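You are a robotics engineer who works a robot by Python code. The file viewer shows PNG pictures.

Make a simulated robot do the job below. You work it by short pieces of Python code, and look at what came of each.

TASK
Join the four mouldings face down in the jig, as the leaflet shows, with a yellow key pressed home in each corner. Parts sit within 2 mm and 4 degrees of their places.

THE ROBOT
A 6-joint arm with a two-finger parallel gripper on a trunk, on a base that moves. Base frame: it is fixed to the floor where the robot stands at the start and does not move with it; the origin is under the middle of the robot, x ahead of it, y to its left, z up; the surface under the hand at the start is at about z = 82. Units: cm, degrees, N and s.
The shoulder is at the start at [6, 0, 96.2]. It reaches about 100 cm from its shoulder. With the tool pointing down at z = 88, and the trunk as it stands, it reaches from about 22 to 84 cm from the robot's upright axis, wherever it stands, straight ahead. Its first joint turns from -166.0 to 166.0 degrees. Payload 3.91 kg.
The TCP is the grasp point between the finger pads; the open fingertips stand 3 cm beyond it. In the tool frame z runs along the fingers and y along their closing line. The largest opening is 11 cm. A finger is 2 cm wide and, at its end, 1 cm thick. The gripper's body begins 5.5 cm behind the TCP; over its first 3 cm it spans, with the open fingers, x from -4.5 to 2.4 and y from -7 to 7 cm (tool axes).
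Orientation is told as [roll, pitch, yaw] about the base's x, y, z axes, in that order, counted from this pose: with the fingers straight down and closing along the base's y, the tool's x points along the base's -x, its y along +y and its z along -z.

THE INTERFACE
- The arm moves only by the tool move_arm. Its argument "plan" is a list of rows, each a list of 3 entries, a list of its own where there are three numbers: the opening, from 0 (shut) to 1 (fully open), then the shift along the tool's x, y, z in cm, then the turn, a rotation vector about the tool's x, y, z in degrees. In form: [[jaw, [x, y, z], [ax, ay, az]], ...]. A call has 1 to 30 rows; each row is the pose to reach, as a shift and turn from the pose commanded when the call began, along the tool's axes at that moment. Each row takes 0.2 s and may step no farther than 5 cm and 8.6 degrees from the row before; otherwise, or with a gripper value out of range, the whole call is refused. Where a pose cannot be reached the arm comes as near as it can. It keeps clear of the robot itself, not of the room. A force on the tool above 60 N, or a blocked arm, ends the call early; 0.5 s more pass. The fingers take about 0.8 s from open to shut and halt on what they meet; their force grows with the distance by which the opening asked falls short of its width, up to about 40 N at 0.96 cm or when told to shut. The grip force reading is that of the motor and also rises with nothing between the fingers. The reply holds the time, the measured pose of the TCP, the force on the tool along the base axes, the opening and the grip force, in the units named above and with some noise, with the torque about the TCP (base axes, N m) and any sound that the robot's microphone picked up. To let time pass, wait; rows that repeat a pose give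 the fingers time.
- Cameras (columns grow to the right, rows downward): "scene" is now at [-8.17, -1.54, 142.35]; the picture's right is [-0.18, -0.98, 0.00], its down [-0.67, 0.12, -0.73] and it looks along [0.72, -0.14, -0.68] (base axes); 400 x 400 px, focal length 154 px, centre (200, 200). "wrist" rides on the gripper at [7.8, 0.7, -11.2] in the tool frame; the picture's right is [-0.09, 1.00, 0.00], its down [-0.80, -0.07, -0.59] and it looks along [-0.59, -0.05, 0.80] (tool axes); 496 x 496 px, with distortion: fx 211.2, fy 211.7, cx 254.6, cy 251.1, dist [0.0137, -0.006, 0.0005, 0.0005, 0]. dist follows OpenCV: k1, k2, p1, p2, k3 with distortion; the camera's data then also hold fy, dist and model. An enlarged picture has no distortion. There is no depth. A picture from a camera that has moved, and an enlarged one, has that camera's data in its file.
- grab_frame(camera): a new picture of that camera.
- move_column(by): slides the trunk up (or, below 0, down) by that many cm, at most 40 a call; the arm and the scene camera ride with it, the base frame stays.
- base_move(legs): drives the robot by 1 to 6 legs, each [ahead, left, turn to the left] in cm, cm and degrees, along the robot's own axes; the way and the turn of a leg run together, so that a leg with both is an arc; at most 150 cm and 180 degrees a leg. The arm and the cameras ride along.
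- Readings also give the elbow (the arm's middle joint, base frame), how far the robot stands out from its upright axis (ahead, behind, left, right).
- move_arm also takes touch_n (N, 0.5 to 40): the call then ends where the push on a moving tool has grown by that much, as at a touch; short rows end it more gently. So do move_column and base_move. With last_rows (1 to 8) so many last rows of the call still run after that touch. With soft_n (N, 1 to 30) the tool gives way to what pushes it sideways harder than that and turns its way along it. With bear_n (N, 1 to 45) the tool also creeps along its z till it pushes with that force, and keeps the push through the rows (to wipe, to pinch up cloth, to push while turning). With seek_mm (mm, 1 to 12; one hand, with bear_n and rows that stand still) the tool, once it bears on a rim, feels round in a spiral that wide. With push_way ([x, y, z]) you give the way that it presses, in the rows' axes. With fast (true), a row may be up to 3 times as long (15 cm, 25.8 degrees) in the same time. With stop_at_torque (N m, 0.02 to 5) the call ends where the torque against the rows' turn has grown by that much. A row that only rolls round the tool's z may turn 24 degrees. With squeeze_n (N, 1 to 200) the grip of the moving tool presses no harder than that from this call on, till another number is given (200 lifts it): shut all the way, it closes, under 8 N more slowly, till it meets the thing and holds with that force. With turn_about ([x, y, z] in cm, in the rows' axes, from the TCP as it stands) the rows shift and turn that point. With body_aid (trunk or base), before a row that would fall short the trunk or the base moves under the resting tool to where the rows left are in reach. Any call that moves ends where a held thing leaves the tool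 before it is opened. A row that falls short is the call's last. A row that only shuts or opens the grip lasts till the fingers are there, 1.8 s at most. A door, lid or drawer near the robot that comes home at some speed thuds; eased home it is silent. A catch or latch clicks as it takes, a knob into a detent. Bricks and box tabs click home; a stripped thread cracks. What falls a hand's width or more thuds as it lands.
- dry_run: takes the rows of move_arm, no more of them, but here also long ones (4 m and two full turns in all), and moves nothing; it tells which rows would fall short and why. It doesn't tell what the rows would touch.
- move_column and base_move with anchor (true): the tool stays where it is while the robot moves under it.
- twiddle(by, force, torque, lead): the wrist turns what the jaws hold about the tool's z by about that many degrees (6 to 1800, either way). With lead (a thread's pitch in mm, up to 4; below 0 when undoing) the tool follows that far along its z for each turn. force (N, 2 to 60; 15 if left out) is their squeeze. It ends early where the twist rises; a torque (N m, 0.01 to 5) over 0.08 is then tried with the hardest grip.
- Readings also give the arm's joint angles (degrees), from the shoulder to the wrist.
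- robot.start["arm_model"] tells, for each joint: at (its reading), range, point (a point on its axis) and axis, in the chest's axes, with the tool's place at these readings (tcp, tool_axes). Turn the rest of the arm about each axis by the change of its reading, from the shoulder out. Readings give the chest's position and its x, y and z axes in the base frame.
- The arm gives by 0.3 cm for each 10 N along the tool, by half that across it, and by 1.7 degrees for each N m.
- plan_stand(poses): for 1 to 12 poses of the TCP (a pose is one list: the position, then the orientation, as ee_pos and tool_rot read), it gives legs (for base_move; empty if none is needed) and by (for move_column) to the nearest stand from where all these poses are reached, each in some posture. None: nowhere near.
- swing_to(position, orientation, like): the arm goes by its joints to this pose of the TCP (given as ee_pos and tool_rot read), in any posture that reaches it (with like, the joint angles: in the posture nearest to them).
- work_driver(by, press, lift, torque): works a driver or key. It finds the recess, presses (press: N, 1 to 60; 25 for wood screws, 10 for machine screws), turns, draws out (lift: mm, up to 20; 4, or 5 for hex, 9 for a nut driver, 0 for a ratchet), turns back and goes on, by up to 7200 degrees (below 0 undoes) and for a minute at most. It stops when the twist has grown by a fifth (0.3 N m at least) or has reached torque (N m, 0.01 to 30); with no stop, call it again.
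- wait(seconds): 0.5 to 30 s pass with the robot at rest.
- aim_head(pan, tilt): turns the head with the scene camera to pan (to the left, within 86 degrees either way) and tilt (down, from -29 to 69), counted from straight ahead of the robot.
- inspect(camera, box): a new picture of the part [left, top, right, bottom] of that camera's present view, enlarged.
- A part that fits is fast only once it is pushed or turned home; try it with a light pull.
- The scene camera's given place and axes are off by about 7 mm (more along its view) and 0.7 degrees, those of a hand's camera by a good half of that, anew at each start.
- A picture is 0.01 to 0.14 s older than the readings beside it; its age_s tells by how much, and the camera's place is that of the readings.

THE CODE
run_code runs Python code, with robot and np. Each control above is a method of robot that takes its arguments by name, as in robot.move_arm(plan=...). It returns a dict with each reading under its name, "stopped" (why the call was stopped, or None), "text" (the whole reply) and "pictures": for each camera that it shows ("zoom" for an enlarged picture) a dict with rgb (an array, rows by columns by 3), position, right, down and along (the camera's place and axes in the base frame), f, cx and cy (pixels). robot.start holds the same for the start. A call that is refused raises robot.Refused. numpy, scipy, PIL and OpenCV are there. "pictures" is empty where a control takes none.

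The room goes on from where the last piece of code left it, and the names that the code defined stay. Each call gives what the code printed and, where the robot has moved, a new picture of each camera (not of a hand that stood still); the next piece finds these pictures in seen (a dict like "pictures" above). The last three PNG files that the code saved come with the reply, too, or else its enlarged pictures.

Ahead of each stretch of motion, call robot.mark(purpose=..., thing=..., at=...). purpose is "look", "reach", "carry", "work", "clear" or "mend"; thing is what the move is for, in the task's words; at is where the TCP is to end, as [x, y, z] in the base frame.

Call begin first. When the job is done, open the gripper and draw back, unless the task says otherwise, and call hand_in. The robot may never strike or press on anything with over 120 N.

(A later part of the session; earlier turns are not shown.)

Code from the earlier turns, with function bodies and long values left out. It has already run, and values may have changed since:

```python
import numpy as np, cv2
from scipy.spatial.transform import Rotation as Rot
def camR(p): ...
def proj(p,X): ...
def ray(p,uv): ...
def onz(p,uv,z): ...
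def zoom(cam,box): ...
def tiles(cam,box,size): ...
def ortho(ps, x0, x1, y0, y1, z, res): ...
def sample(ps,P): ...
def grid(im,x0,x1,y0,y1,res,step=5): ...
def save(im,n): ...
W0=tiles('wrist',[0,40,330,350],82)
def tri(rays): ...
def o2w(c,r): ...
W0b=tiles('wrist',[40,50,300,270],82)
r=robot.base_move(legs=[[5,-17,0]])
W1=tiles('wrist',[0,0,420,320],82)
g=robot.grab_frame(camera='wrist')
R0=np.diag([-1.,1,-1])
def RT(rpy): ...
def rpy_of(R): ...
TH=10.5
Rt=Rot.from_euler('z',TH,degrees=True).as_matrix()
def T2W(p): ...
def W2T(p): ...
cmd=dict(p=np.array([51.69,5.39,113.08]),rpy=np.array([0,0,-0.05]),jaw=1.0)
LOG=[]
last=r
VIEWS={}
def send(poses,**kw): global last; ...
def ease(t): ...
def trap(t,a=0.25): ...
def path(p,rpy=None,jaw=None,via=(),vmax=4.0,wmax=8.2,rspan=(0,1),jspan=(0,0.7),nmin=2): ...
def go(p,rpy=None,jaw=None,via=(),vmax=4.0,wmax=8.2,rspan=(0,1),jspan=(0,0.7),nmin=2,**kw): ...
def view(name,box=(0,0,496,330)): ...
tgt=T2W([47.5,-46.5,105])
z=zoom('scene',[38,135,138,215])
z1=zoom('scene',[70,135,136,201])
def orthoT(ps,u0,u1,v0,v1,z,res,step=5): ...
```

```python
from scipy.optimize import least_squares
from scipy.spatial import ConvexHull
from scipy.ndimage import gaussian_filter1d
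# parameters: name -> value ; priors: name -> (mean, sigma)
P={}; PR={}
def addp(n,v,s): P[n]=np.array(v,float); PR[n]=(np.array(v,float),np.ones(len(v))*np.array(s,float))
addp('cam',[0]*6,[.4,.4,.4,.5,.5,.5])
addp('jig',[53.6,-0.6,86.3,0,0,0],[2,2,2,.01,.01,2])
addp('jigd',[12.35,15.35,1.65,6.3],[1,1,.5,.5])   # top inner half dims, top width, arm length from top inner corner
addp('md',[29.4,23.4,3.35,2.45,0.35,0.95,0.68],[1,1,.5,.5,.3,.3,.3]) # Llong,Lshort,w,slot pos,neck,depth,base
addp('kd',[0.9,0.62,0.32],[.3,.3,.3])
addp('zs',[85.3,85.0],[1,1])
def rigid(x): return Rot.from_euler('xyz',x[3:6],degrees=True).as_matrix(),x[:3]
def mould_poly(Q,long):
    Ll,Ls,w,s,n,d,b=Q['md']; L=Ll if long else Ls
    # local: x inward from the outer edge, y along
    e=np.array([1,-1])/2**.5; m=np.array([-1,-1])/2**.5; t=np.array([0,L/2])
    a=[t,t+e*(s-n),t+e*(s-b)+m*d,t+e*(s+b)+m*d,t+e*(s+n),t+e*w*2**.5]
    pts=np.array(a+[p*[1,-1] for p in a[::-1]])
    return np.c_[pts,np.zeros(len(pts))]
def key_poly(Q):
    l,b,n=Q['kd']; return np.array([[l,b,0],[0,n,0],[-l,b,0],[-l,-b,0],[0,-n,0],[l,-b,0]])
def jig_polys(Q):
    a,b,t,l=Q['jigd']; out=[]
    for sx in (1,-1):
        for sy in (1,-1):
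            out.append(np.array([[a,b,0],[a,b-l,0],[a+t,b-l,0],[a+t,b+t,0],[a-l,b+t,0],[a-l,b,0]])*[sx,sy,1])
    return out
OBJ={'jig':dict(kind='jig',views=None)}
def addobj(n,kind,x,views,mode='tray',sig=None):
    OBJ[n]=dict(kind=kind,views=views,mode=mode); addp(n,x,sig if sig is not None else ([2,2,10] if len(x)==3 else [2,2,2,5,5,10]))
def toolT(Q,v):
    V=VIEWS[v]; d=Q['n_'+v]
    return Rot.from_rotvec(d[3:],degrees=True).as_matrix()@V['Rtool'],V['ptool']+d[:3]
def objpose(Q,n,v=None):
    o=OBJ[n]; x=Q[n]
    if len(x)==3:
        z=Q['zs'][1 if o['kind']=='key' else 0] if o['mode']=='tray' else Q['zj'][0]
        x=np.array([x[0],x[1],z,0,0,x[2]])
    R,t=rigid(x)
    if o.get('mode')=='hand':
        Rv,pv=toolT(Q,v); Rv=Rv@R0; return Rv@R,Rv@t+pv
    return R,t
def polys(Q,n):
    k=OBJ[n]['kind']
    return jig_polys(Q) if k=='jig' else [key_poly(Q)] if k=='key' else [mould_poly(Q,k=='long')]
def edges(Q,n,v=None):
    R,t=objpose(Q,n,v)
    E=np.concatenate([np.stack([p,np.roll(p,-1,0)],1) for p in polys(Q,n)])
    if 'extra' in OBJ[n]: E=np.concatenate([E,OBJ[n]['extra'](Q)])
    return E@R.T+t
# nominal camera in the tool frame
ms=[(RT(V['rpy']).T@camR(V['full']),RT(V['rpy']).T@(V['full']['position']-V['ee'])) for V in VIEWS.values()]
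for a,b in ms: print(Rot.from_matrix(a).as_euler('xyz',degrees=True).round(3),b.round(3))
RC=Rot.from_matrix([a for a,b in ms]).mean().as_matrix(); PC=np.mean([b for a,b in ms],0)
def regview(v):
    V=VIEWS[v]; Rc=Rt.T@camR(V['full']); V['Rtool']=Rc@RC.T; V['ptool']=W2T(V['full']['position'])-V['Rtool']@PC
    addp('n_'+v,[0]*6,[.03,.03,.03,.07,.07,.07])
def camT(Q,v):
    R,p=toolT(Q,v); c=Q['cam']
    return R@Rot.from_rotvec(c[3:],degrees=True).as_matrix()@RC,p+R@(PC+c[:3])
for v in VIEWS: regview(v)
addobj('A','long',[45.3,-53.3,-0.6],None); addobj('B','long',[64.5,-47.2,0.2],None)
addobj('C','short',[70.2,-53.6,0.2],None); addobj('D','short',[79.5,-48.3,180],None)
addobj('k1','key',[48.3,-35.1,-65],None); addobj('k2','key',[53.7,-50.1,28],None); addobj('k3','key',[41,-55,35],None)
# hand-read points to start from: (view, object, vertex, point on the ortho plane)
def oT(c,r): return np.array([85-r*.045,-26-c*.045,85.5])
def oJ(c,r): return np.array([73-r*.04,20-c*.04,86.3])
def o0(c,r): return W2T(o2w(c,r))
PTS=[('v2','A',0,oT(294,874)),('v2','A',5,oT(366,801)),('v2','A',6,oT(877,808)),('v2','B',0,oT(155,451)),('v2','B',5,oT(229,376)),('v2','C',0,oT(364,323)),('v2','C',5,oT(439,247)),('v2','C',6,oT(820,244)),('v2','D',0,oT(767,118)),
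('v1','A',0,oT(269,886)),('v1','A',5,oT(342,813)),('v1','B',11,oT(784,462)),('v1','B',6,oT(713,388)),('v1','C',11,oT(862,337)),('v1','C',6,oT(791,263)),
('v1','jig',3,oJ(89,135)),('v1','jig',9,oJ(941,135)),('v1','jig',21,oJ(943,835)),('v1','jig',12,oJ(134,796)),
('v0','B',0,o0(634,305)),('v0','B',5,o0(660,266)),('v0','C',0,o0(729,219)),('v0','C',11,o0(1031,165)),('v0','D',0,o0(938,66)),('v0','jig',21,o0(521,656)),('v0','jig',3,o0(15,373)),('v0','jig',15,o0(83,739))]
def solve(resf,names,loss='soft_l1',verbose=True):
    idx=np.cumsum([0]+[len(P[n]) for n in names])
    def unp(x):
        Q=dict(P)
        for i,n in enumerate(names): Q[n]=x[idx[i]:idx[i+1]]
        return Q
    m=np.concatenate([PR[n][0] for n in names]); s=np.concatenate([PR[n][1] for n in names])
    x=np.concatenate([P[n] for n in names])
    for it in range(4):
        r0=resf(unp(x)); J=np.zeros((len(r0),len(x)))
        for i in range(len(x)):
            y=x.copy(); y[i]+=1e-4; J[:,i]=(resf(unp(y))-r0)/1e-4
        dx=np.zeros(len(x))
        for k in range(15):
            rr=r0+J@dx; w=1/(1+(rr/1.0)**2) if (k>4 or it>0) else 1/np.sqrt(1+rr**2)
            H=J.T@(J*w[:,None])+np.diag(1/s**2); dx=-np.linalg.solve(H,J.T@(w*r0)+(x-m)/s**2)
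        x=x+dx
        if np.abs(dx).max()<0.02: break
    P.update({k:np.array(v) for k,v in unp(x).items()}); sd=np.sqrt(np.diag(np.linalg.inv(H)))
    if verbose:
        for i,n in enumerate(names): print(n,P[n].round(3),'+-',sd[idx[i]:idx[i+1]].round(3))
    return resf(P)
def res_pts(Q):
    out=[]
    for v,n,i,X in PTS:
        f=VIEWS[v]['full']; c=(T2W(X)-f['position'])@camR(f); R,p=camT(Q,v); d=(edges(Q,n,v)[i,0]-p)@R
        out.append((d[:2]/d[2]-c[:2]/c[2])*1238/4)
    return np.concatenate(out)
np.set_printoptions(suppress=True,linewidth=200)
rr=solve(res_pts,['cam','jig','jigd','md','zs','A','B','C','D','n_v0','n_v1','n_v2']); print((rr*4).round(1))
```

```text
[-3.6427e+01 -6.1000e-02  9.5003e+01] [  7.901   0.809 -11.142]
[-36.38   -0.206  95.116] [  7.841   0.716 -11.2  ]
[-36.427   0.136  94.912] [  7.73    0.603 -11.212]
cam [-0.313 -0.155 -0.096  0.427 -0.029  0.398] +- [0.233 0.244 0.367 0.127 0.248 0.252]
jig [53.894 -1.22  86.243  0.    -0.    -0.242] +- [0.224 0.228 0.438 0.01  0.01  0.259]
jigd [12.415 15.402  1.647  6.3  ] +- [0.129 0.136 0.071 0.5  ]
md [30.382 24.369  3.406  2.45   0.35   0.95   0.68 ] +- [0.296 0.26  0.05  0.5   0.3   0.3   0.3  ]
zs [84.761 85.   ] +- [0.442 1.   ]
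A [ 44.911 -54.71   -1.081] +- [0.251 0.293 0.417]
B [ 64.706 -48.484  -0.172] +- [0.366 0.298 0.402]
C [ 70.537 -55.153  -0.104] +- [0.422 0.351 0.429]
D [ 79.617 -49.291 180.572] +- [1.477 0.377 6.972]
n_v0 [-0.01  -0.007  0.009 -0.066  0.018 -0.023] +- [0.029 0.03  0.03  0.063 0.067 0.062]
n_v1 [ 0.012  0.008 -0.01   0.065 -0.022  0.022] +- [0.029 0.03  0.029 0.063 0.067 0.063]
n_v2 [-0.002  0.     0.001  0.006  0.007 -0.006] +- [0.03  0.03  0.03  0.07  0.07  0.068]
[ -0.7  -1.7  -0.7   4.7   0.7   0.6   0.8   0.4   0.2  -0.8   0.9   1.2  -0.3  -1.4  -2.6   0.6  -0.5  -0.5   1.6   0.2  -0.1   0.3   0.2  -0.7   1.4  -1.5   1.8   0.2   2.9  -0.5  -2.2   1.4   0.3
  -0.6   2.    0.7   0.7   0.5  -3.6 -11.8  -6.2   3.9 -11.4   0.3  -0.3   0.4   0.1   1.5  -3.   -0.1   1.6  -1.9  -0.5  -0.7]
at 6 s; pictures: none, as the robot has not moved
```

```python
for v,V in VIEWS.items(): print(v,T2W(V['ptool']).round(3),rpy_of(Rt@V['Rtool']).round(3),V['ee'],V['rpy'])
def hull(pts): return ConvexHull(pts).equations
def blocked(o,X,H,eps=0.03):
    # does the segment o->X pass through the convex body H
    d=X-o; a=d@H[:,:3].T; b=-(H[:,:3]@o+H[:,3])
    with np.errstate(divide='ignore',invalid='ignore'): t=b/a
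    tin=np.where(a<0,t,-np.inf).max(1); tout=np.where(a>0,t,np.inf).min(1)
    return (tin<tout)&(tout>0)&(tin<1-eps/np.linalg.norm(d,axis=1))
def inview(n,v):
    vs=OBJ[n]['views']; return (vs is None or v in vs)
def occluders(v):
    R,p=toolT(P,v); w=VIEWS[v]['w']/2; out=[]
    for s in (1,-1):
        pts=[[x*k,s*(w+y),z] for x in(1,-1) for k,y,z in [(1.2,-.15,3.2),(1.2,1.3,3.2),(1.5,2.3,0),(1.5,-.15,0),(1.9,3.4,-6),(1.9,-.15,-6)]]
        out.append(('f',hull(np.array(pts)@R.T+p)))
    out.append(('b',hull(np.array([[x,y,z] for x in(-5,2.9) for y in(-8,8) for z in(-5.3,-20)])@R.T+p)))
    for n in OBJ:
        if not inview(n,v): continue
        Ro,t=objpose(P,n,v); k=OBJ[n]['kind']
        ps=polys(P,n)
        if k=='jig': ps=[q for pp in ps for q in (pp[[0,1,2,3]],pp[[3,4,5,0]])]
        for pp in ps:
            h={'jig':1.5,'key':1.9}.get(k,2.4)
            q=np.r_[pp,pp-[0,0,h]]
            if k in('long','short'): q=np.r_[q,[pp[5]+[.7,-.7,-1.6],pp[6]+[.7,.7,-1.6],pp[5]+[.7,-.7,-h],pp[6]+[.7,.7,-h]]]
            H=hull(q@Ro.T+t)
            if OBJ[n].get('mode')=='hand': H[:,3]-=0.12
            out.append((n,H))
    return out
OBS={}
def detect(v,objs,R=10,step=14,thr=2.0):
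    V=VIEWS[v]; Rc,pc=camT(P,v); occ=occluders(v); T=V['t']
    F=np.array([t['f'] for t in T]); CX=np.array([[t['cx'],t['cy']] for t in T])
    for n in objs:
        OBS.pop((v,n),None)
        if not inview(n,v): continue
        E=edges(P,n,v); ei=[]; xs=[]
        for i,(a,b) in enumerate(E):
            if i in OBJ[n].get('skip',()) or i in OBJ[n].get('skipv',{}).get(v,()): continue
            ss=np.linspace(0,1,200); X=a+ss[:,None]*(b-a); c=(X-pc)@Rc
            if (c[:,2]<1).all(): continue
            c[:,2]=np.maximum(c[:,2],1); x=c[:,:2]/c[:,2:]
            L=np.r_[0,np.cumsum(np.linalg.norm(np.diff(x,axis=0),axis=1))]*1238
            if L[-1]<14: continue
            k=int(np.clip(L[-1]/step,2,24)); mg=min(max(6,L[-1]*.08),L[-1]*.35)
            s=np.interp(np.linspace(mg,L[-1]-mg,k),L,ss); X=a+s[:,None]*(b-a); c=(X-pc)@Rc; ok=c[:,2]>1
            for m,H in occ:
                if m!=n: ok&=~blocked(pc,X,H)
            for Xj,cj in zip(X[ok],c[ok]):
                xj=cj[:2]/cj[2]; uv=CX+F[:,None]*xj; mar=np.minimum(uv,496-uv).min(1); j=mar.argmax()
                if mar[j]<R+4: continue
                c2=cj+(b-a)@Rc*1e-3; d=c2[:2]/c2[2]-xj; d/=np.linalg.norm(d); nn=np.array([-d[1],d[0]])
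                tt=np.arange(-R-3,R+3.01,.25); al=np.arange(-3,3.1,1)
                G=uv[j]-.5+tt[None,:,None]*nn+al[:,None,None]*d
                if 'fl' not in T[j]: T[j]['fl']=np.ascontiguousarray(T[j]['rgb'])
                pr=cv2.remap(T[j]['fl'],G[...,0].astype(np.float32),G[...,1].astype(np.float32),cv2.INTER_LINEAR,borderMode=cv2.BORDER_REPLICATE).astype(float).mean(0)
                gm=np.linalg.norm(gaussian_filter1d(pr,3.0,axis=0,order=1,mode='nearest'),axis=1)*4
                pk=[q for q in range(1,len(tt)-1) if gm[q]>=gm[q-1] and gm[q]>gm[q+1] and gm[q]>thr and abs(tt[q])<=R]
                if not pk: continue
                q=max(pk,key=lambda q:min(gm[q],12)*np.exp(-(tt[q]/R)**2*1.5)+gm[q]*.01)
                off=tt[q]+.25*.5*(gm[q-1]-gm[q+1])/(gm[q-1]-2*gm[q]+gm[q+1])
                ei.append(i); xs.append(np.r_[xj+nn*off/F[j],1])
        if ei: OBS[(v,n)]=(np.array(ei),np.array(xs))
def eres(Q,v,n,cam=None):
    ei,xs=OBS[(v,n)]; R,p=cam if cam is not None else camT(Q,v); E=(edges(Q,n,v)-p)@R
    N=np.cross(E[:,0],E[:,1]); N/=np.linalg.norm(N[:,:2],axis=1,keepdims=True)
    return (N[ei]*xs).sum(1)*1238
EXTRA=[]
def res_edges(keys):
    def f(Q):
        cams={v:camT(Q,v) for v in set(k[0] for k in keys)}
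        return np.concatenate([eres(Q,v,n,cams[v]) for v,n in keys]+[np.atleast_1d(e(Q)) for e in EXTRA])
    return f
def report(keys=None):
    print(' | '.join('%s %s n%d %.2f/%.2f'%(v,n,len(OBS[(v,n)][0]),np.median(np.abs(eres(P,v,n))),(np.abs(eres(P,v,n))>2).mean()) for v,n in (keys or OBS)))
def fixed(v):
    R,p=camT(P,v); R=Rt@R; p=T2W(p)
    return [dict(rgb=t['rgb'],position=p,right=R[:,0],down=R[:,1],along=R[:,2],f=t['f'],cx=t['cx'],cy=t['cy']) for t in VIEWS[v]['t']]
def show(v,u0,u1,v0,v1,z,res,objs=None,step=5,lines=()):
    ps=fixed(v); im=orthoT(ps,u0,u1,v0,v1,z,res,step); R,p=camT(P,v)
    Es=[(edges(P,n,v),(0,255,255)) for n in (OBJ if objs is None else objs) if objs is not None or inview(n,v)]+[(np.array(l),(255,0,0)) for l in lines]
    for E,col in Es:
        E=p+(E-p)*((z-p[2])/(E[...,2:]-p[2]))
        for a,b in E: cv2.line(im,(int(((v1-a[1])/res-.5)*16),int(((u1-a[0])/res-.5)*16)),(int(((v1-b[1])/res-.5)*16),int(((u1-b[0])/res-.5)*16)),col,1,cv2.LINE_AA,4)
    return im
P['zs'][1]=84.3
save(show('v2',35,85,-72,-28,P['zs'][0],0.045),'a.png')
save(np.hstack([show('v2',u-2.5,u+2.5,v-2.5,v+2.5,P['zs'][1],0.0125,objs=[],step=1) for u,v in[(48,-36),(53.5,-51.3),(40.5,-56.3)]]),'b.png')
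save(np.hstack([show('v1',u-2.5,u+2.5,v-2.5,v+2.5,P['zs'][1],0.0125,objs=[],step=1) for u,v in[(48,-36),(53.5,-51.3)]]+[show('v2',44.5,49.5,-44,-39,P['zs'][0],0.0125,step=1)]),'c.png')
```

```text
v0 [ 46.636  22.657 113.05 ] [ 0.081 -0.114  0.008] [ 46.71  22.56 113.09] [ 0.1 -0.1  0. ]
v1 [ 51.662   5.351 113.071] [-0.159  0.045 -0.206] [ 51.69   5.39 113.06] [ 0.   0.  -0.1]
v2 [ 54.911 -37.22  105.03 ] [ -0.023  -0.031 -79.601] [ 54.95 -37.11 105.  ] [ -0.2   0.  -79.7]
at 6 s; pictures: a.png, b.png, c.png
```

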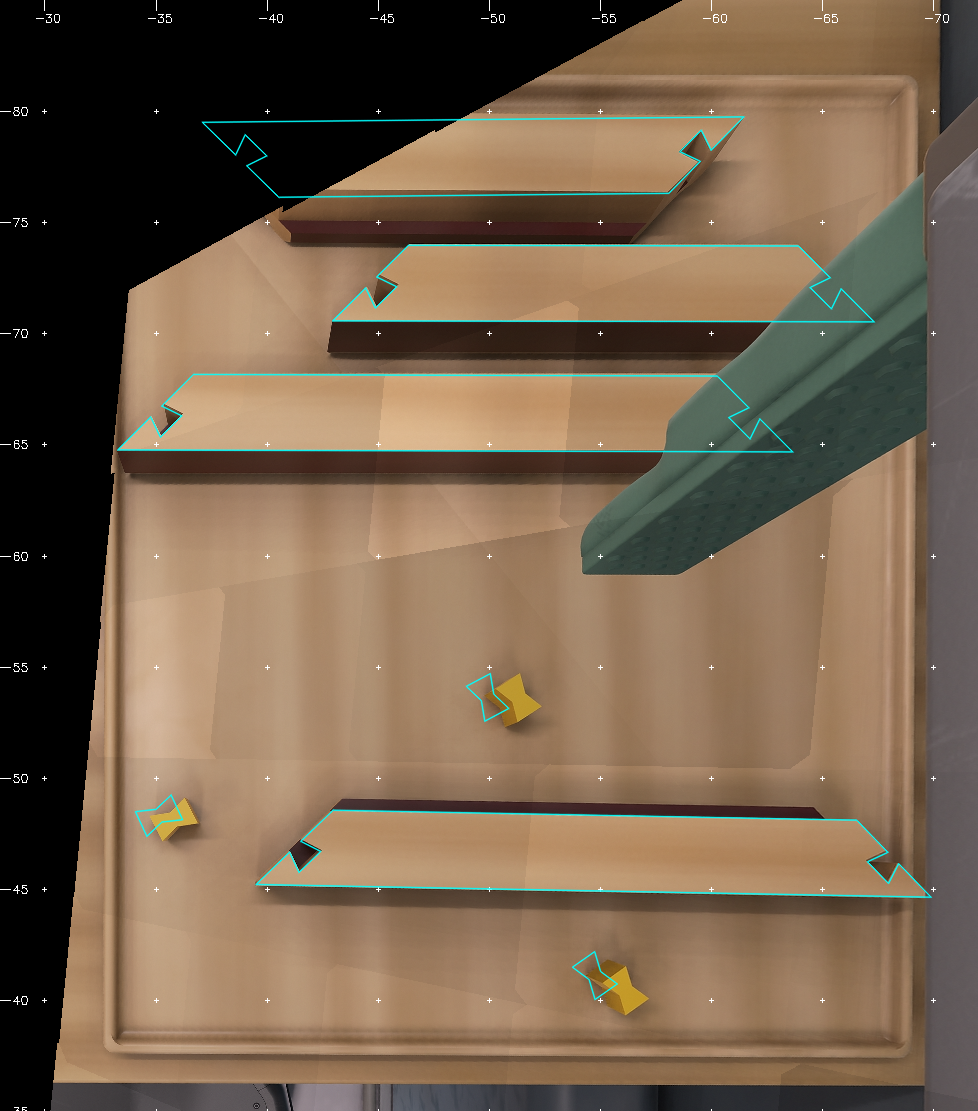

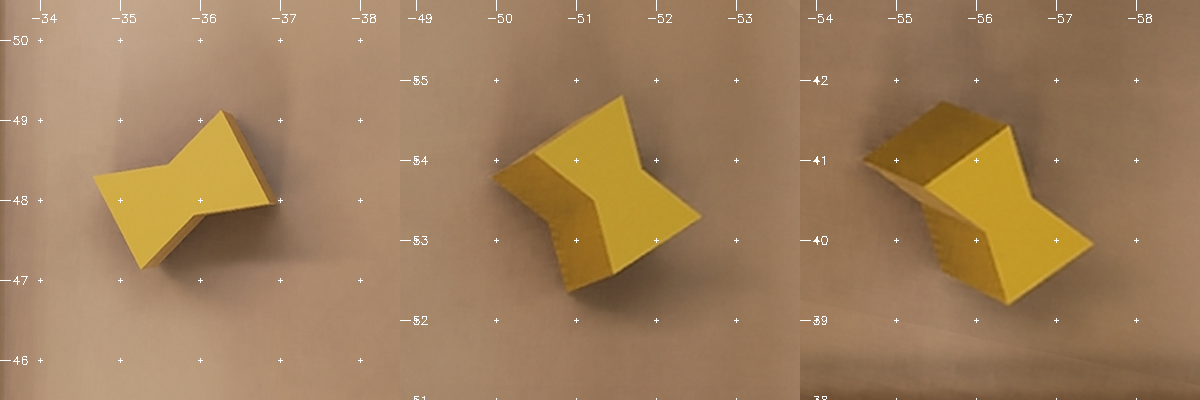

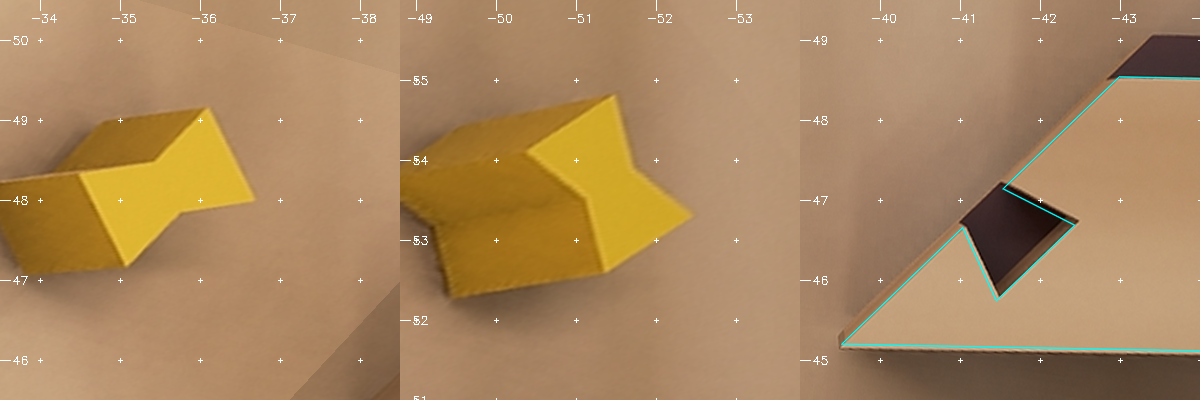

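```python
def regview(v,sp=.04,sr=.05):
    V=VIEWS[v]; R1=camR(V['full'])@RC.T; R2=RT(V['rpy'])
    e=(rpy_of(R1)+rpy_of(R2))/2
    c=V['cmd']['rpy'] if 'cmd' in V else np.zeros(3)
    e[:2]=.5*e[:2]+.5*c[:2]
    p1=V['full']['position']-R1@PC
    V['Rtool']=Rt.T@RT(e); V['ptool']=W2T((p1+V['ee'])/2)
    addp('n_'+v,[0]*6,[sp]*3+[sr]*3)
for v in VIEWS: regview(v)
solve(res_pts,['cam','jig','jigd','md','zs','A','B','C','D','n_v0','n_v1','n_v2'],verbose=False)
P['D'][2]=180; P['D'][0]+=0.12
PTS+=[]
for n,x in dict(k1=[48.13,-35.77,-62],k2=[53.7,-51.55,33],k3=[40.32,-56.42,35]).items(): addobj(n,'key',x,None)
P['zs'][1]=P['zs'][0]-0.62; P['kd'][:]=[.9,.66,.35]; P['md'][3:]=[2.47,.38,.93,.71]
base=['cam','jig','jigd','md','zs','A','B','C','D','n_v0','n_v1','n_v2']
for Rr in (7,4,3):
    for v in VIEWS: detect(v,list(OBJ),R=Rr)
    solve(res_edges(list(OBS)),base+['kd','k1','k2','k3'],verbose=Rr==3)
report()
save(show('v1',35,73,-22,20,P['jig'][2],0.04),'a.png')
save(np.hstack([show('v2',u-2.5,u+2.5,v-2.5,v+2.5,P['zs'][1],0.0125,step=1) for u,v in[(48,-36),(53.5,-51.3)]]+[show('v2',44.5,49.5,-44,-39,P['zs'][0],0.0125,step=1)]),'b.png')
save(np.hstack([zoom('wrist',[110,205,200,295])['rgb'],zoom('wrist',[325,195,415,285])['rgb']]),'c.png')
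```

```text
cam [-0.128 -0.292 -0.108  0.482  0.202  0.206] +- [0.117 0.12  0.345 0.038 0.046 0.172]
jig [53.454 -1.236 86.449  0.003  0.     0.07 ] +- [0.129 0.125 0.352 0.01  0.01  0.17 ]
jigd [12.325 15.322  1.666  6.335] +- [0.035 0.043 0.005 0.018]
md [29.917 23.417  3.409  2.545  0.377  0.92   0.686] +- [0.125 0.943 0.013 0.011 0.008 0.006 0.008]
zs [85.173 84.421] +- [0.356 0.355]
A [ 44.79  -54.084  -0.922] +- [0.137 0.158 0.174]
B [ 64.36  -47.893  -0.034] +- [0.178 0.181 0.173]
C [ 70.072 -54.195  -0.102] +- [0.203 0.506 0.181]
D [ 79.276 -49.031 179.486] +- [0.226 0.528 0.184]
n_v0 [-0.013  0.013 -0.008 -0.037  0.029 -0.028] +- [0.038 0.038 0.028 0.036 0.04  0.032]
n_v1 [ 0.016 -0.014 -0.025  0.066 -0.021  0.052] +- [0.037 0.037 0.026 0.036 0.04  0.031]
n_v2 [-0.002  0.002  0.035 -0.011  0.031 -0.025] +- [0.04  0.04  0.033 0.047 0.044 0.036]
kd [0.909 0.664 0.361] +- [0.007 0.009 0.009]
k1 [ 47.98  -35.499 -62.479] +- [0.113 0.113 0.415]
k2 [ 53.545 -51.094  33.223] +- [0.151 0.161 0.721]
k3 [ 40.229 -55.978  35.754] +- [0.134 0.153 0.863]
v0 jig n235 0.08/0.00 | v0 B n26 0.07/0.00 | v0 k1 n14 0.10/0.00 | v1 jig n286 0.06/0.00 | v1 A n41 0.07/0.00 | v1 B n14 0.04/0.00 | v1 k1 n14 0.57/0.00 | v1 k2 n12 0.73/0.00 | v2 A n71 0.08/0.00 | v2 B n76 0.04/0.00 | v2 C n62 0.11/0.00 | v2 D n45 0.15/0.00 | v2 k1 n18 0.18/0.17 | v2 k2 n14 0.22/0.00 | v2 k3 n14 0.10/0.00
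at 6 s; pictures: a.png, b.png, c.png
```

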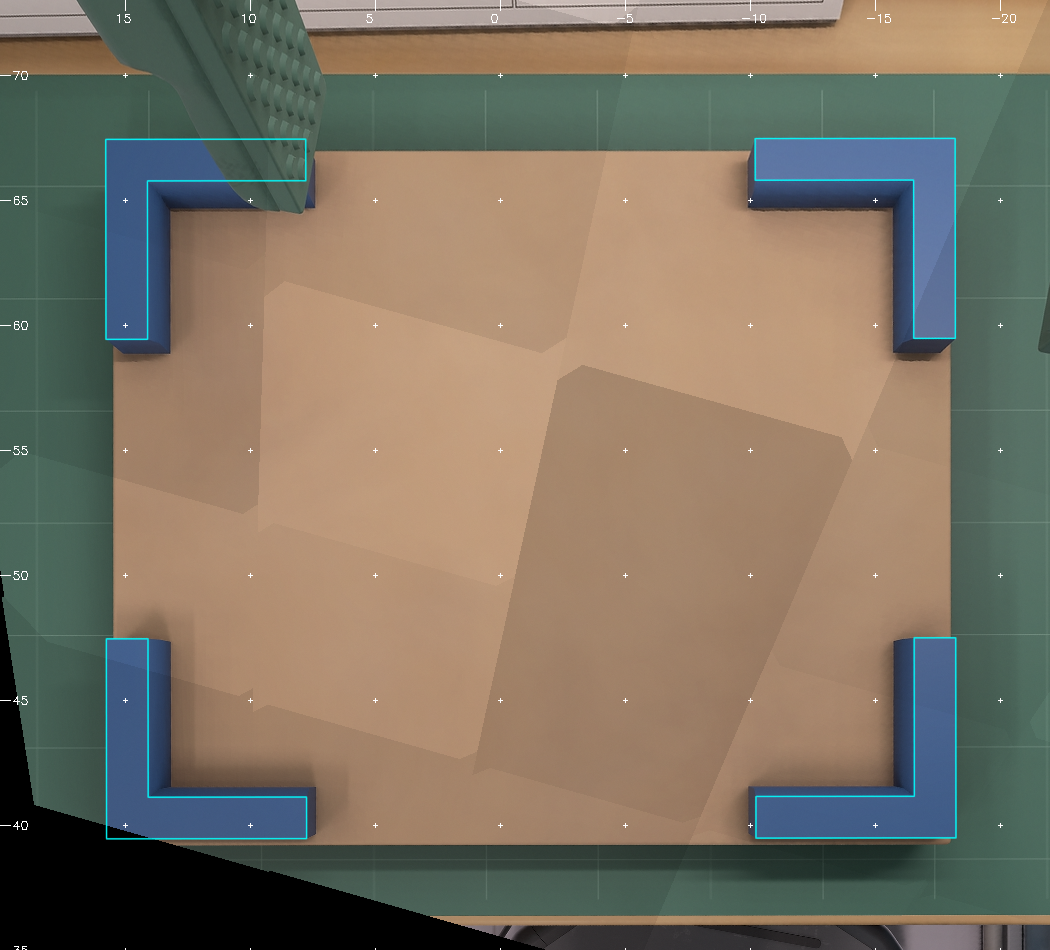

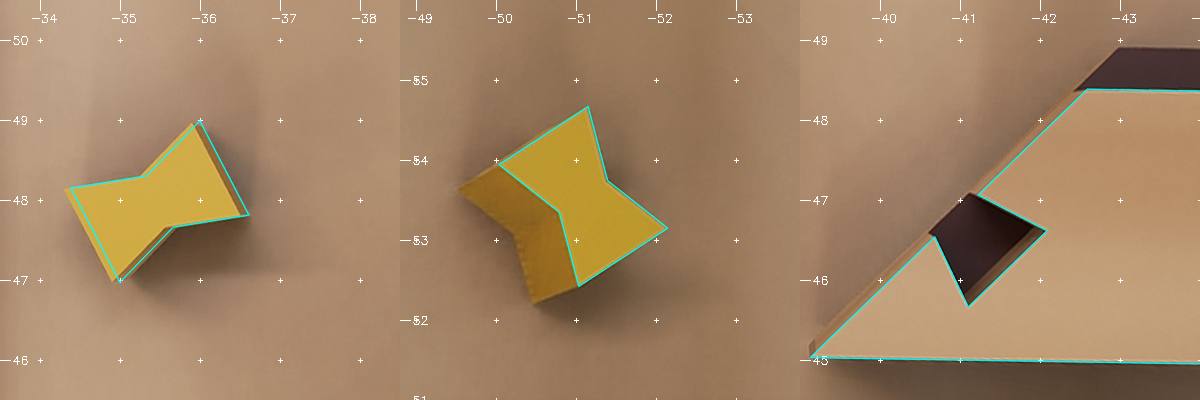

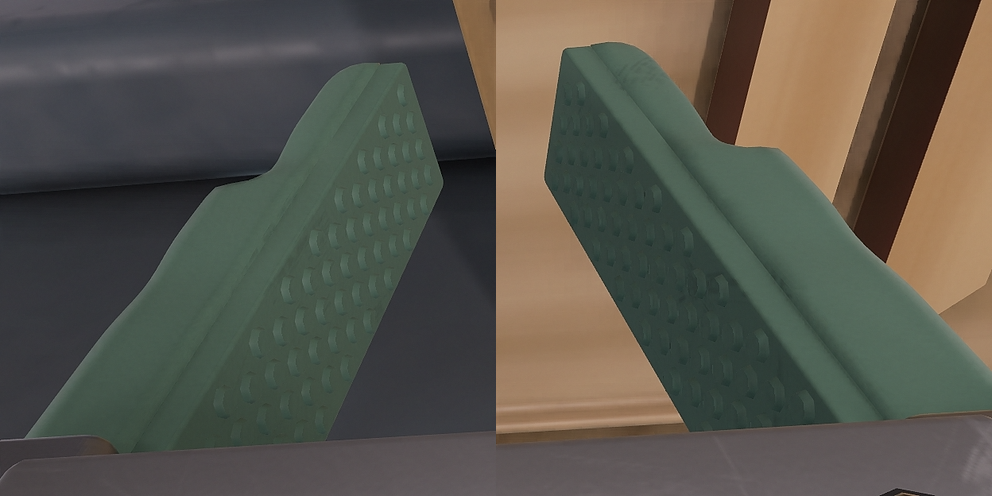

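```python
zl=zoom('wrist',[110,205,200,295]); zr=zoom('wrist',[325,195,415,285])
def toolray(z,uv,Q=P):
    c=Q['cam']; d=np.array([(uv[0]-z['cx'])/z['f'],(uv[1]-z['cy'])/z['f'],1])
    return PC+c[:3],Rot.from_rotvec(c[3:],degrees=True).as_matrix()@RC@d
for z,uv,s in [(zl,(406,63),-1),(zl,(443.5,184),-1),(zl,(200,440),-1),(zl,(327,440),-1),(zr,(66.5,48),1),(zr,(48.5,178),1),(zr,(195,430),1)]:
    o,d=toolray(z,uv); print((o+d*(s*5.495-o[1])/d[1]).round(3),(o+d*(3-o[2])/d[2]).round(3))
def vplane(v,o,ex,ez,w,h,res):
    a=(np.arange(int(w/res))+.5)*res; b=-(np.arange(int(h/res))+.5)*res
    X=np.array(o)+a[None,:,None]*np.array(ex)+b[:,None,None]*np.array(ez)
    im=sample(fixed(v),T2W(X))
    for i in np.arange(0,w,.5):
        for j in np.arange(0,h,.5): cv2.drawMarker(im,(int(i/res),int(j/res)),(255,255,255),cv2.MARKER_CROSS,7 if (i%1==0 and j%1==0) else 3,1)
    return im
R_,t_=objpose(P,'A'); tip=edges(P,'A')[0,0]; e=R_@np.array([1,-1,0])
a=vplane('v1',tip-e*1+[0,0,1],e,[0,0,1],6,4.5,0.01)
R_,t_=objpose(P,'B'); tip=edges(P,'B')[0,0]; e=R_@np.array([1,-1,0])
b=vplane('v0',tip-e*1+[0,0,1],e,[0,0,1],6,4.5,0.01)
save(np.hstack([a,b]),'a.png')
E=edges(P,'jig')
a=vplane('v0',E[23,0]+[1,0,1],[-1,0,0],[0,0,1],4,4,0.008)
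b=vplane('v1',E[7,0]+[0,1,1],[0,-1,0],[0,0,1],4,4,0.008)
save(np.clip(np.hstack([a,b]).astype(float)*1.6,0,255).astype(np.uint8),'b.png')
```

```text
[ 1.124 -5.495  2.584] [ 0.927 -5.672  3.   ]
[-0.756 -5.495  2.545] [-1.034 -5.69   3.   ]
[ 0.881 -5.495 -4.095] [ -5.837 -11.324   3.   ]
[-0.804 -5.495 -2.433] [-6.016 -9.121  3.   ]
[1.074 5.495 2.757] [0.96  5.583 3.   ]
[-0.808  5.495  2.715] [-0.981  5.598  3.   ]
[-0.808  5.495 -2.391] [-5.959  8.57   3.   ]
at 6 s; pictures: a.png, b.png
```

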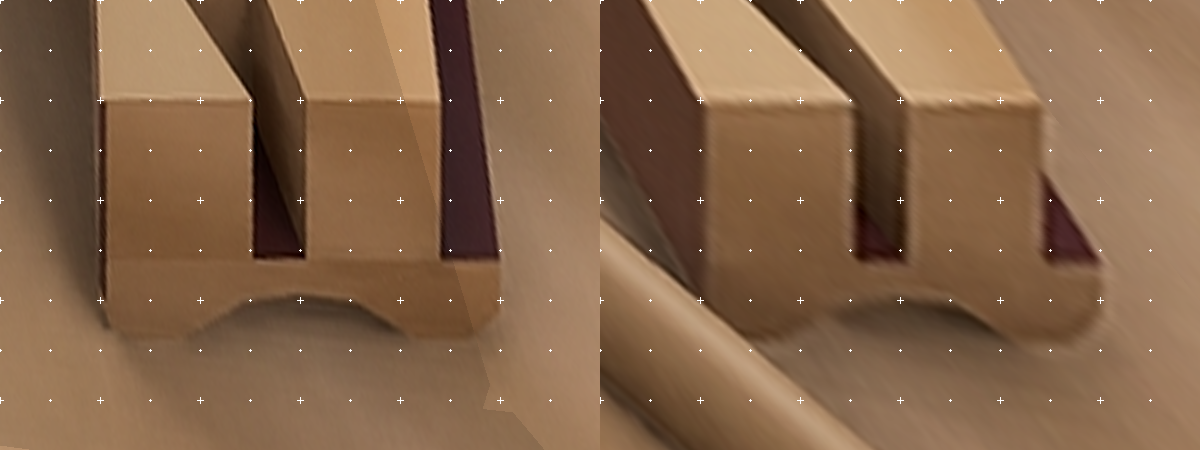

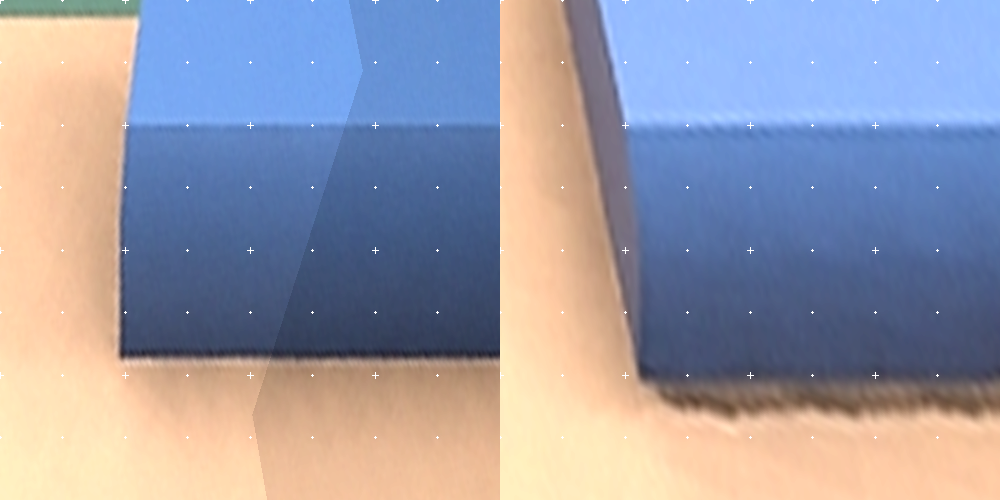

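```python
ZL={k:zl[k] for k in('f','cx','cy')}; ZR={k:zr[k] for k in('f','cx','cy')}
def fing(Q):
    X=[]
    for z,uv in [(ZL,(406,63)),(ZL,(443.5,184)),(ZR,(66.5,48)),(ZR,(48.5,178))]:
        o,d=toolray(z,uv,Q); X.append(o+d*(3-o[2])/d[2])
    X=np.array(X); return np.array([X[:,0].mean()/.05,X[:,1].mean()/.02,(np.abs(X[:,1]).mean()-5.58)/.07])
EXTRA=[fing,lambda Q:(Q['md'][0]-Q['md'][1]-2*(Q['jigd'][1]-Q['jigd'][0]))/.01]
P['md'][1]=P['md'][0]-6; P['C'][1]-=.25; P['D'][1]+=.25; P['k1'][1]+=.06; P['zs'][1]=P['zs'][0]-.8
# a thinner body mask: the body hides only what lies below row 268
def occluders(v,_old=occluders):
    out=[o for o in _old(v) if o[0]!='b']; R,p=toolT(P,v)
    out.append(('b',hull(np.array([[x,y,z] for x in(-5,2.3) for y in(-7.5,7.5) for z in(-5.5,-20)])@R.T+p)))
    return out
for Rr in (4,3,2.5):
    for v in VIEWS: detect(v,list(OBJ),R=Rr)
    solve(res_edges(list(OBS)),base+['kd','k1','k2','k3'],verbose=Rr<3)
report(); print(fing(P))
E=edges(P,'jig')
a=vplane('v0',E[19,0]+[1,0,1],[-1,0,0],[0,0,1],4,4,0.008)
b=vplane('v1',E[11,0]+[0,1,1],[0,-1,0],[0,0,1],4,4,0.008)
save(np.clip(np.hstack([a,b]).astype(float)*1.6,0,255).astype(np.uint8),'b.png')
```

```text
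cam [-0.149 -0.248 -0.002  0.493  0.194  0.201] +- [0.076 0.025 0.131 0.037 0.045 0.107]
jig [53.49  -1.21  86.344  0.001 -0.     0.067] +- [0.079 0.046 0.169 0.01  0.01  0.103]
jigd [12.327 15.325  1.666  6.336] +- [0.023 0.028 0.004 0.012]
md [29.974 23.98   3.411  2.548  0.378  0.921  0.686] +- [0.066 0.064 0.008 0.008 0.008 0.005 0.008]
zs [85.035 84.357] +- [0.174 0.174]
A [ 44.828 -54.137  -0.904] +- [0.054 0.107 0.108]
B [ 64.413 -47.936  -0.001] +- [0.057 0.125 0.108]
C [ 70.128 -54.495  -0.084] +- [0.066 0.147 0.114]
D [ 79.34  -48.78  179.514] +- [0.08  0.145 0.125]
n_v0 [-0.015  0.009 -0.005 -0.034  0.024 -0.035] +- [0.035 0.036 0.027 0.035 0.038 0.031]
n_v1 [ 0.019 -0.012 -0.018  0.055 -0.016  0.045] +- [0.029 0.031 0.025 0.034 0.038 0.03 ]
n_v2 [-0.003  0.003  0.025 -0.01   0.024 -0.012] +- [0.039 0.039 0.031 0.042 0.043 0.034]
kd [0.904 0.659 0.356] +- [0.004 0.007 0.007]
k1 [ 48.006 -35.431 -62.669] +- [0.042 0.078 0.318]
k2 [ 53.577 -51.086  33.267] +- [0.051 0.112 0.661]
k3 [ 40.283 -55.977  35.796] +- [0.061 0.104 0.848]
v0 jig n235 0.08/0.00 | v0 B n46 0.05/0.00 | v0 C n22 0.07/0.05 | v0 k1 n14 0.07/0.00 | v1 jig n287 0.06/0.00 | v1 A n41 0.06/0.00 | v1 B n22 0.09/0.00 | v1 k1 n14 0.10/0.00 | v1 k2 n12 0.12/0.00 | v2 A n83 0.06/0.00 | v2 B n76 0.07/0.00 | v2 C n61 0.11/0.00 | v2 D n43 0.14/0.00 | v2 k1 n26 0.11/0.00 | v2 k2 n14 0.15/0.00 | v2 k3 n14 0.05/0.00
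[ 0.02462319 -0.03329659  0.2044932 ]
at 6 s; pictures: b.png
```

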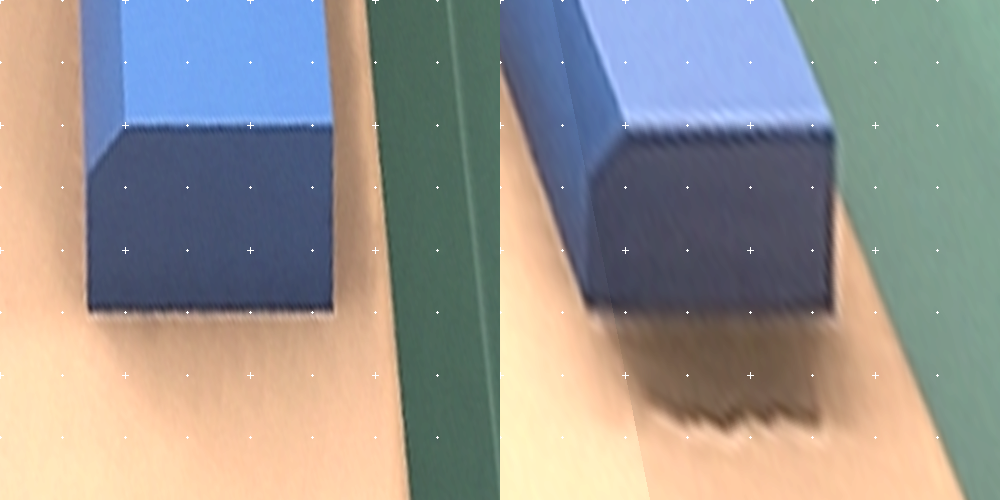

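```python
OFF=dict(p=np.array([-0.24,-0.09,0.01]),yaw=-0.15)   # reached minus commanded
def mk(purpose,thing,pT): robot.mark(purpose=purpose,thing=thing,at=[round(float(a),2) for a in T2W(pT)])
def C_(pT): return T2W(pT)-OFF['p']
def goT(pT,yawT=None,jaw=None,via=(),**kw):
    return go(C_(pT),None if yawT is None else yawT+TH-OFF['yaw'],jaw,[C_(v) for v in via],**kw)
def grasp_pt(n,depth=1.3):
    R,t=objpose(P,n); return t+R@[P['md'][2]/2,0,0]+[0,0,3-depth]
def allnames():
    ns=['cam','jigd','md','zs','kd']+(['zj'] if 'zj' in P else [])
    return ns+sorted(set(k[1] for k in OBS))+['n_'+v for v in sorted(set(k[0] for k in OBS))]
def newview(v,objs=None,free=(),Rs=(14,7,3),full=True,verbose=False):
    if v not in VIEWS: view(v)
    regview(v); objs=list(OBJ) if objs is None else objs
    for Rr in Rs:
        detect(v,objs,R=Rr); ks=[k for k in OBS if k[0]==v]
        solve(res_edges(ks),['n_'+v]+list(free),verbose=False)
    if full:
        solve(res_edges(list(OBS)),allnames(),verbose=False); detect(v,objs,R=2.5)
        solve(res_edges(list(OBS)),allnames(),verbose=verbose)
    report([k for k in OBS if k[0]==v])
    R,p=toolT(P,v); c=VIEWS[v]['cmd']
    print('tool T',p.round(3),rpy_of(R).round(3),'minus cmd',(T2W(p)-c['p']).round(3),(rpy_of(Rt@R)-c['rpy']).round(3),'n',P['n_'+v].round(3))
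def setoff(v):
    R,p=toolT(P,v); c=VIEWS[v]['cmd']; OFF['p']=T2W(p)-c['p']; OFF['yaw']=((rpy_of(Rt@R)-c['rpy'])[2]+180)%360-180
g_=grasp_pt('A')
mk('reach','first long moulding',g_)
goT(g_+[0,0,5],P['A'][2]-90,0.5,via=[g_+[0,0,12]],vmax=3.5)
import time; t0=time.time()
newview('v3',verbose=True); print(time.time()-t0)
```

```text
t 7.5 stop None | ee [55.69, -44.75, 91.72] T [ 46.6  -54.15  91.72] err [-0.17 -0.06 -0.  ] rot [-0.1, -0.2, -80.0] | F [0.3, -0.3, -0.1] M [0.03, 0.02, 0.02] | w 5.5 0.1 | q [24.2, 37.7, 0.0, 79.6, -0.2, 62.5, 55.9] ["joints allow a turn about the tool's z of: [110.0, -220.0]"]
cam [-0.178 -0.231  0.038  0.5    0.191  0.325] +- [0.07  0.022 0.124 0.032 0.04  0.091]
jigd [12.332 15.331  1.667  6.339] +- [0.02  0.024 0.003 0.011]
md [29.976 23.978  3.409  2.548  0.378  0.921  0.686] +- [0.048 0.044 0.006 0.007 0.007 0.004 0.007]
zs [84.983 84.299] +- [0.151 0.152]
kd [0.904 0.658 0.355] +- [0.003 0.005 0.005]
A [ 44.732 -54.146  -1.021] +- [0.038 0.083 0.092]
B [ 64.332 -47.986  -0.12 ] +- [0.044 0.101 0.092]
C [ 70.029 -54.555  -0.213] +- [0.05  0.118 0.098]
D [ 79.249 -48.858 179.385] +- [0.063 0.123 0.11 ]
jig [53.51  -1.224 86.283  0.001 -0.    -0.057] +- [0.073 0.045 0.153 0.01  0.01  0.087]
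k1 [ 47.95  -35.444 -62.785] +- [0.034 0.065 0.313]
k2 [ 53.488 -51.123  33.284] +- [0.037 0.09  0.253]
k3 [ 40.177 -55.983  35.623] +- [0.043 0.081 0.568]
n_v0 [ 0.004  0.015 -0.011 -0.026  0.023 -0.036] +- [0.034 0.034 0.026 0.032 0.036 0.028]
n_v1 [ 0.003 -0.015 -0.023  0.059 -0.011  0.045] +- [0.028 0.03  0.024 0.032 0.036 0.028]
n_v2 [-0.072  0.015  0.022  0.004  0.048 -0.011] +- [0.028 0.028 0.026 0.039 0.038 0.03 ]
n_v3 [ 0.066 -0.014  0.013 -0.02  -0.012 -0.001] +- [0.031 0.031 0.028 0.042 0.038 0.031]
v3 A n46 0.07/0.00 | v3 B n34 0.11/0.00 | v3 C n8 0.13/0.00 | v3 k2 n32 0.08/0.00 | v3 k3 n4 0.05/0.00
tool T [ 46.668 -54.177  91.703] [ -0.045  -0.151 -90.612] minus cmd [-0.105 -0.078 -0.022] [-0.045 -0.151  0.142] n [ 0.066 -0.014  0.013 -0.02  -0.012 -0.001]
28.921594381332397
at 7 s; pictures: scene, wrist, 194_zoom.png, 195_zoom.png, 196_zoom.png
```

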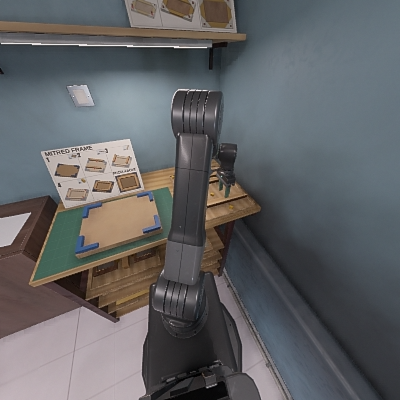

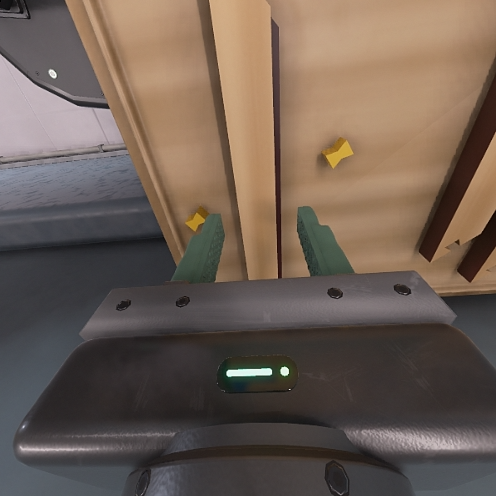

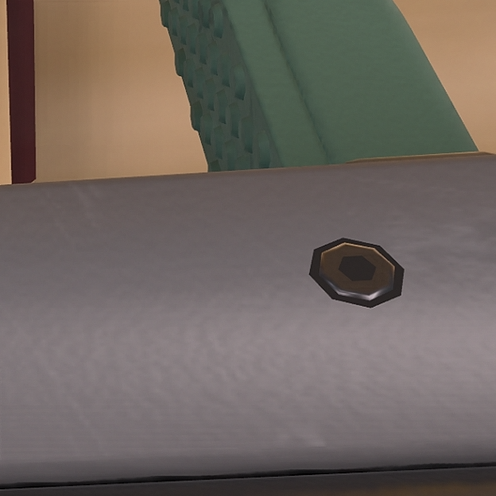

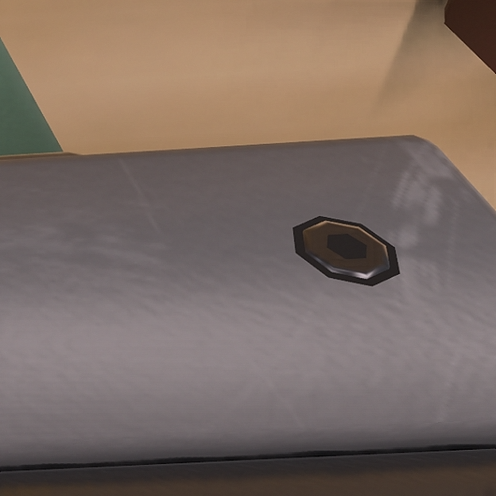

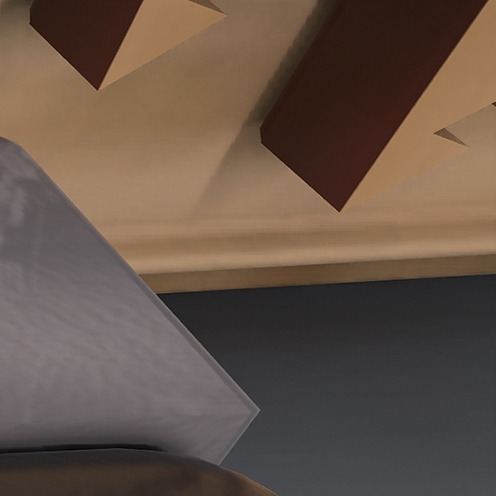

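```python
_reg=regview
def regview(v,sp=.06,sr=.08): _reg(v,sp,sr)
for v in VIEWS: PR['n_'+v]=(np.zeros(6),np.array([.06]*3+[.08]*3))
def shut(jaw=0.0,**kw): return send([(cmd['p'].copy(),cmd['rpy'].copy(),jaw)],**kw)
setoff('v3')
g_=grasp_pt('A')
goT(g_,P['A'][2]-90,0.42,via=[g_+[0,0,3]],vmax=1.6)
shut(0)
view('v4')
newview('v4',objs=['B','C','D','k1','k2','k3'],full=False)
save(show('v4',40,58,-60,-42,P['zs'][0],0.03),'a.png')
```

```text
t 8.8 stop None | ee [55.43, -44.77, 86.85] T [ 46.34 -54.12  86.85] err [-0.21 -0.04  0.15] rot [-0.3, 0.0, -80.4] | F [0.3, -0.1, 0.6] M [0.02, -0.01, -0.03] | w 4.56 0.1 | q [24.5, 41.7, 0.0, 82.4, -0.2, 56.1, 56.0] ["joints allow a turn about the tool's z of: [110.0, -220.0]"]
t 9.8 stop None | ee [55.47, -44.8, 86.85] T [ 46.38 -54.16  86.85] err [-0.17 -0.07  0.15] rot [-0.2, 0.1, -80.8] | F [0.6, -0.2, -0.8] M [-0.04, -0.02, -0.05] | w 3.3 40.1 | q [24.5, 41.7, 0.0, 82.3, -0.1, 56.1, 56.3] ['mean force: [-0.01, 0.13, 0.2]', "joints allow a turn about the tool's z of: [110.0, -220.0]"]
v4 k2 n44 0.08/0.00
tool T [ 46.363 -54.188  86.782] [ -0.127   0.01  -91.377] minus cmd [-0.174 -0.104  0.078] [-0.127  0.01  -0.214] n [-0.07   0.002 -0.014 -0.008  0.007  0.012]
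at 10 s; pictures: scene, wrist, a.png
```

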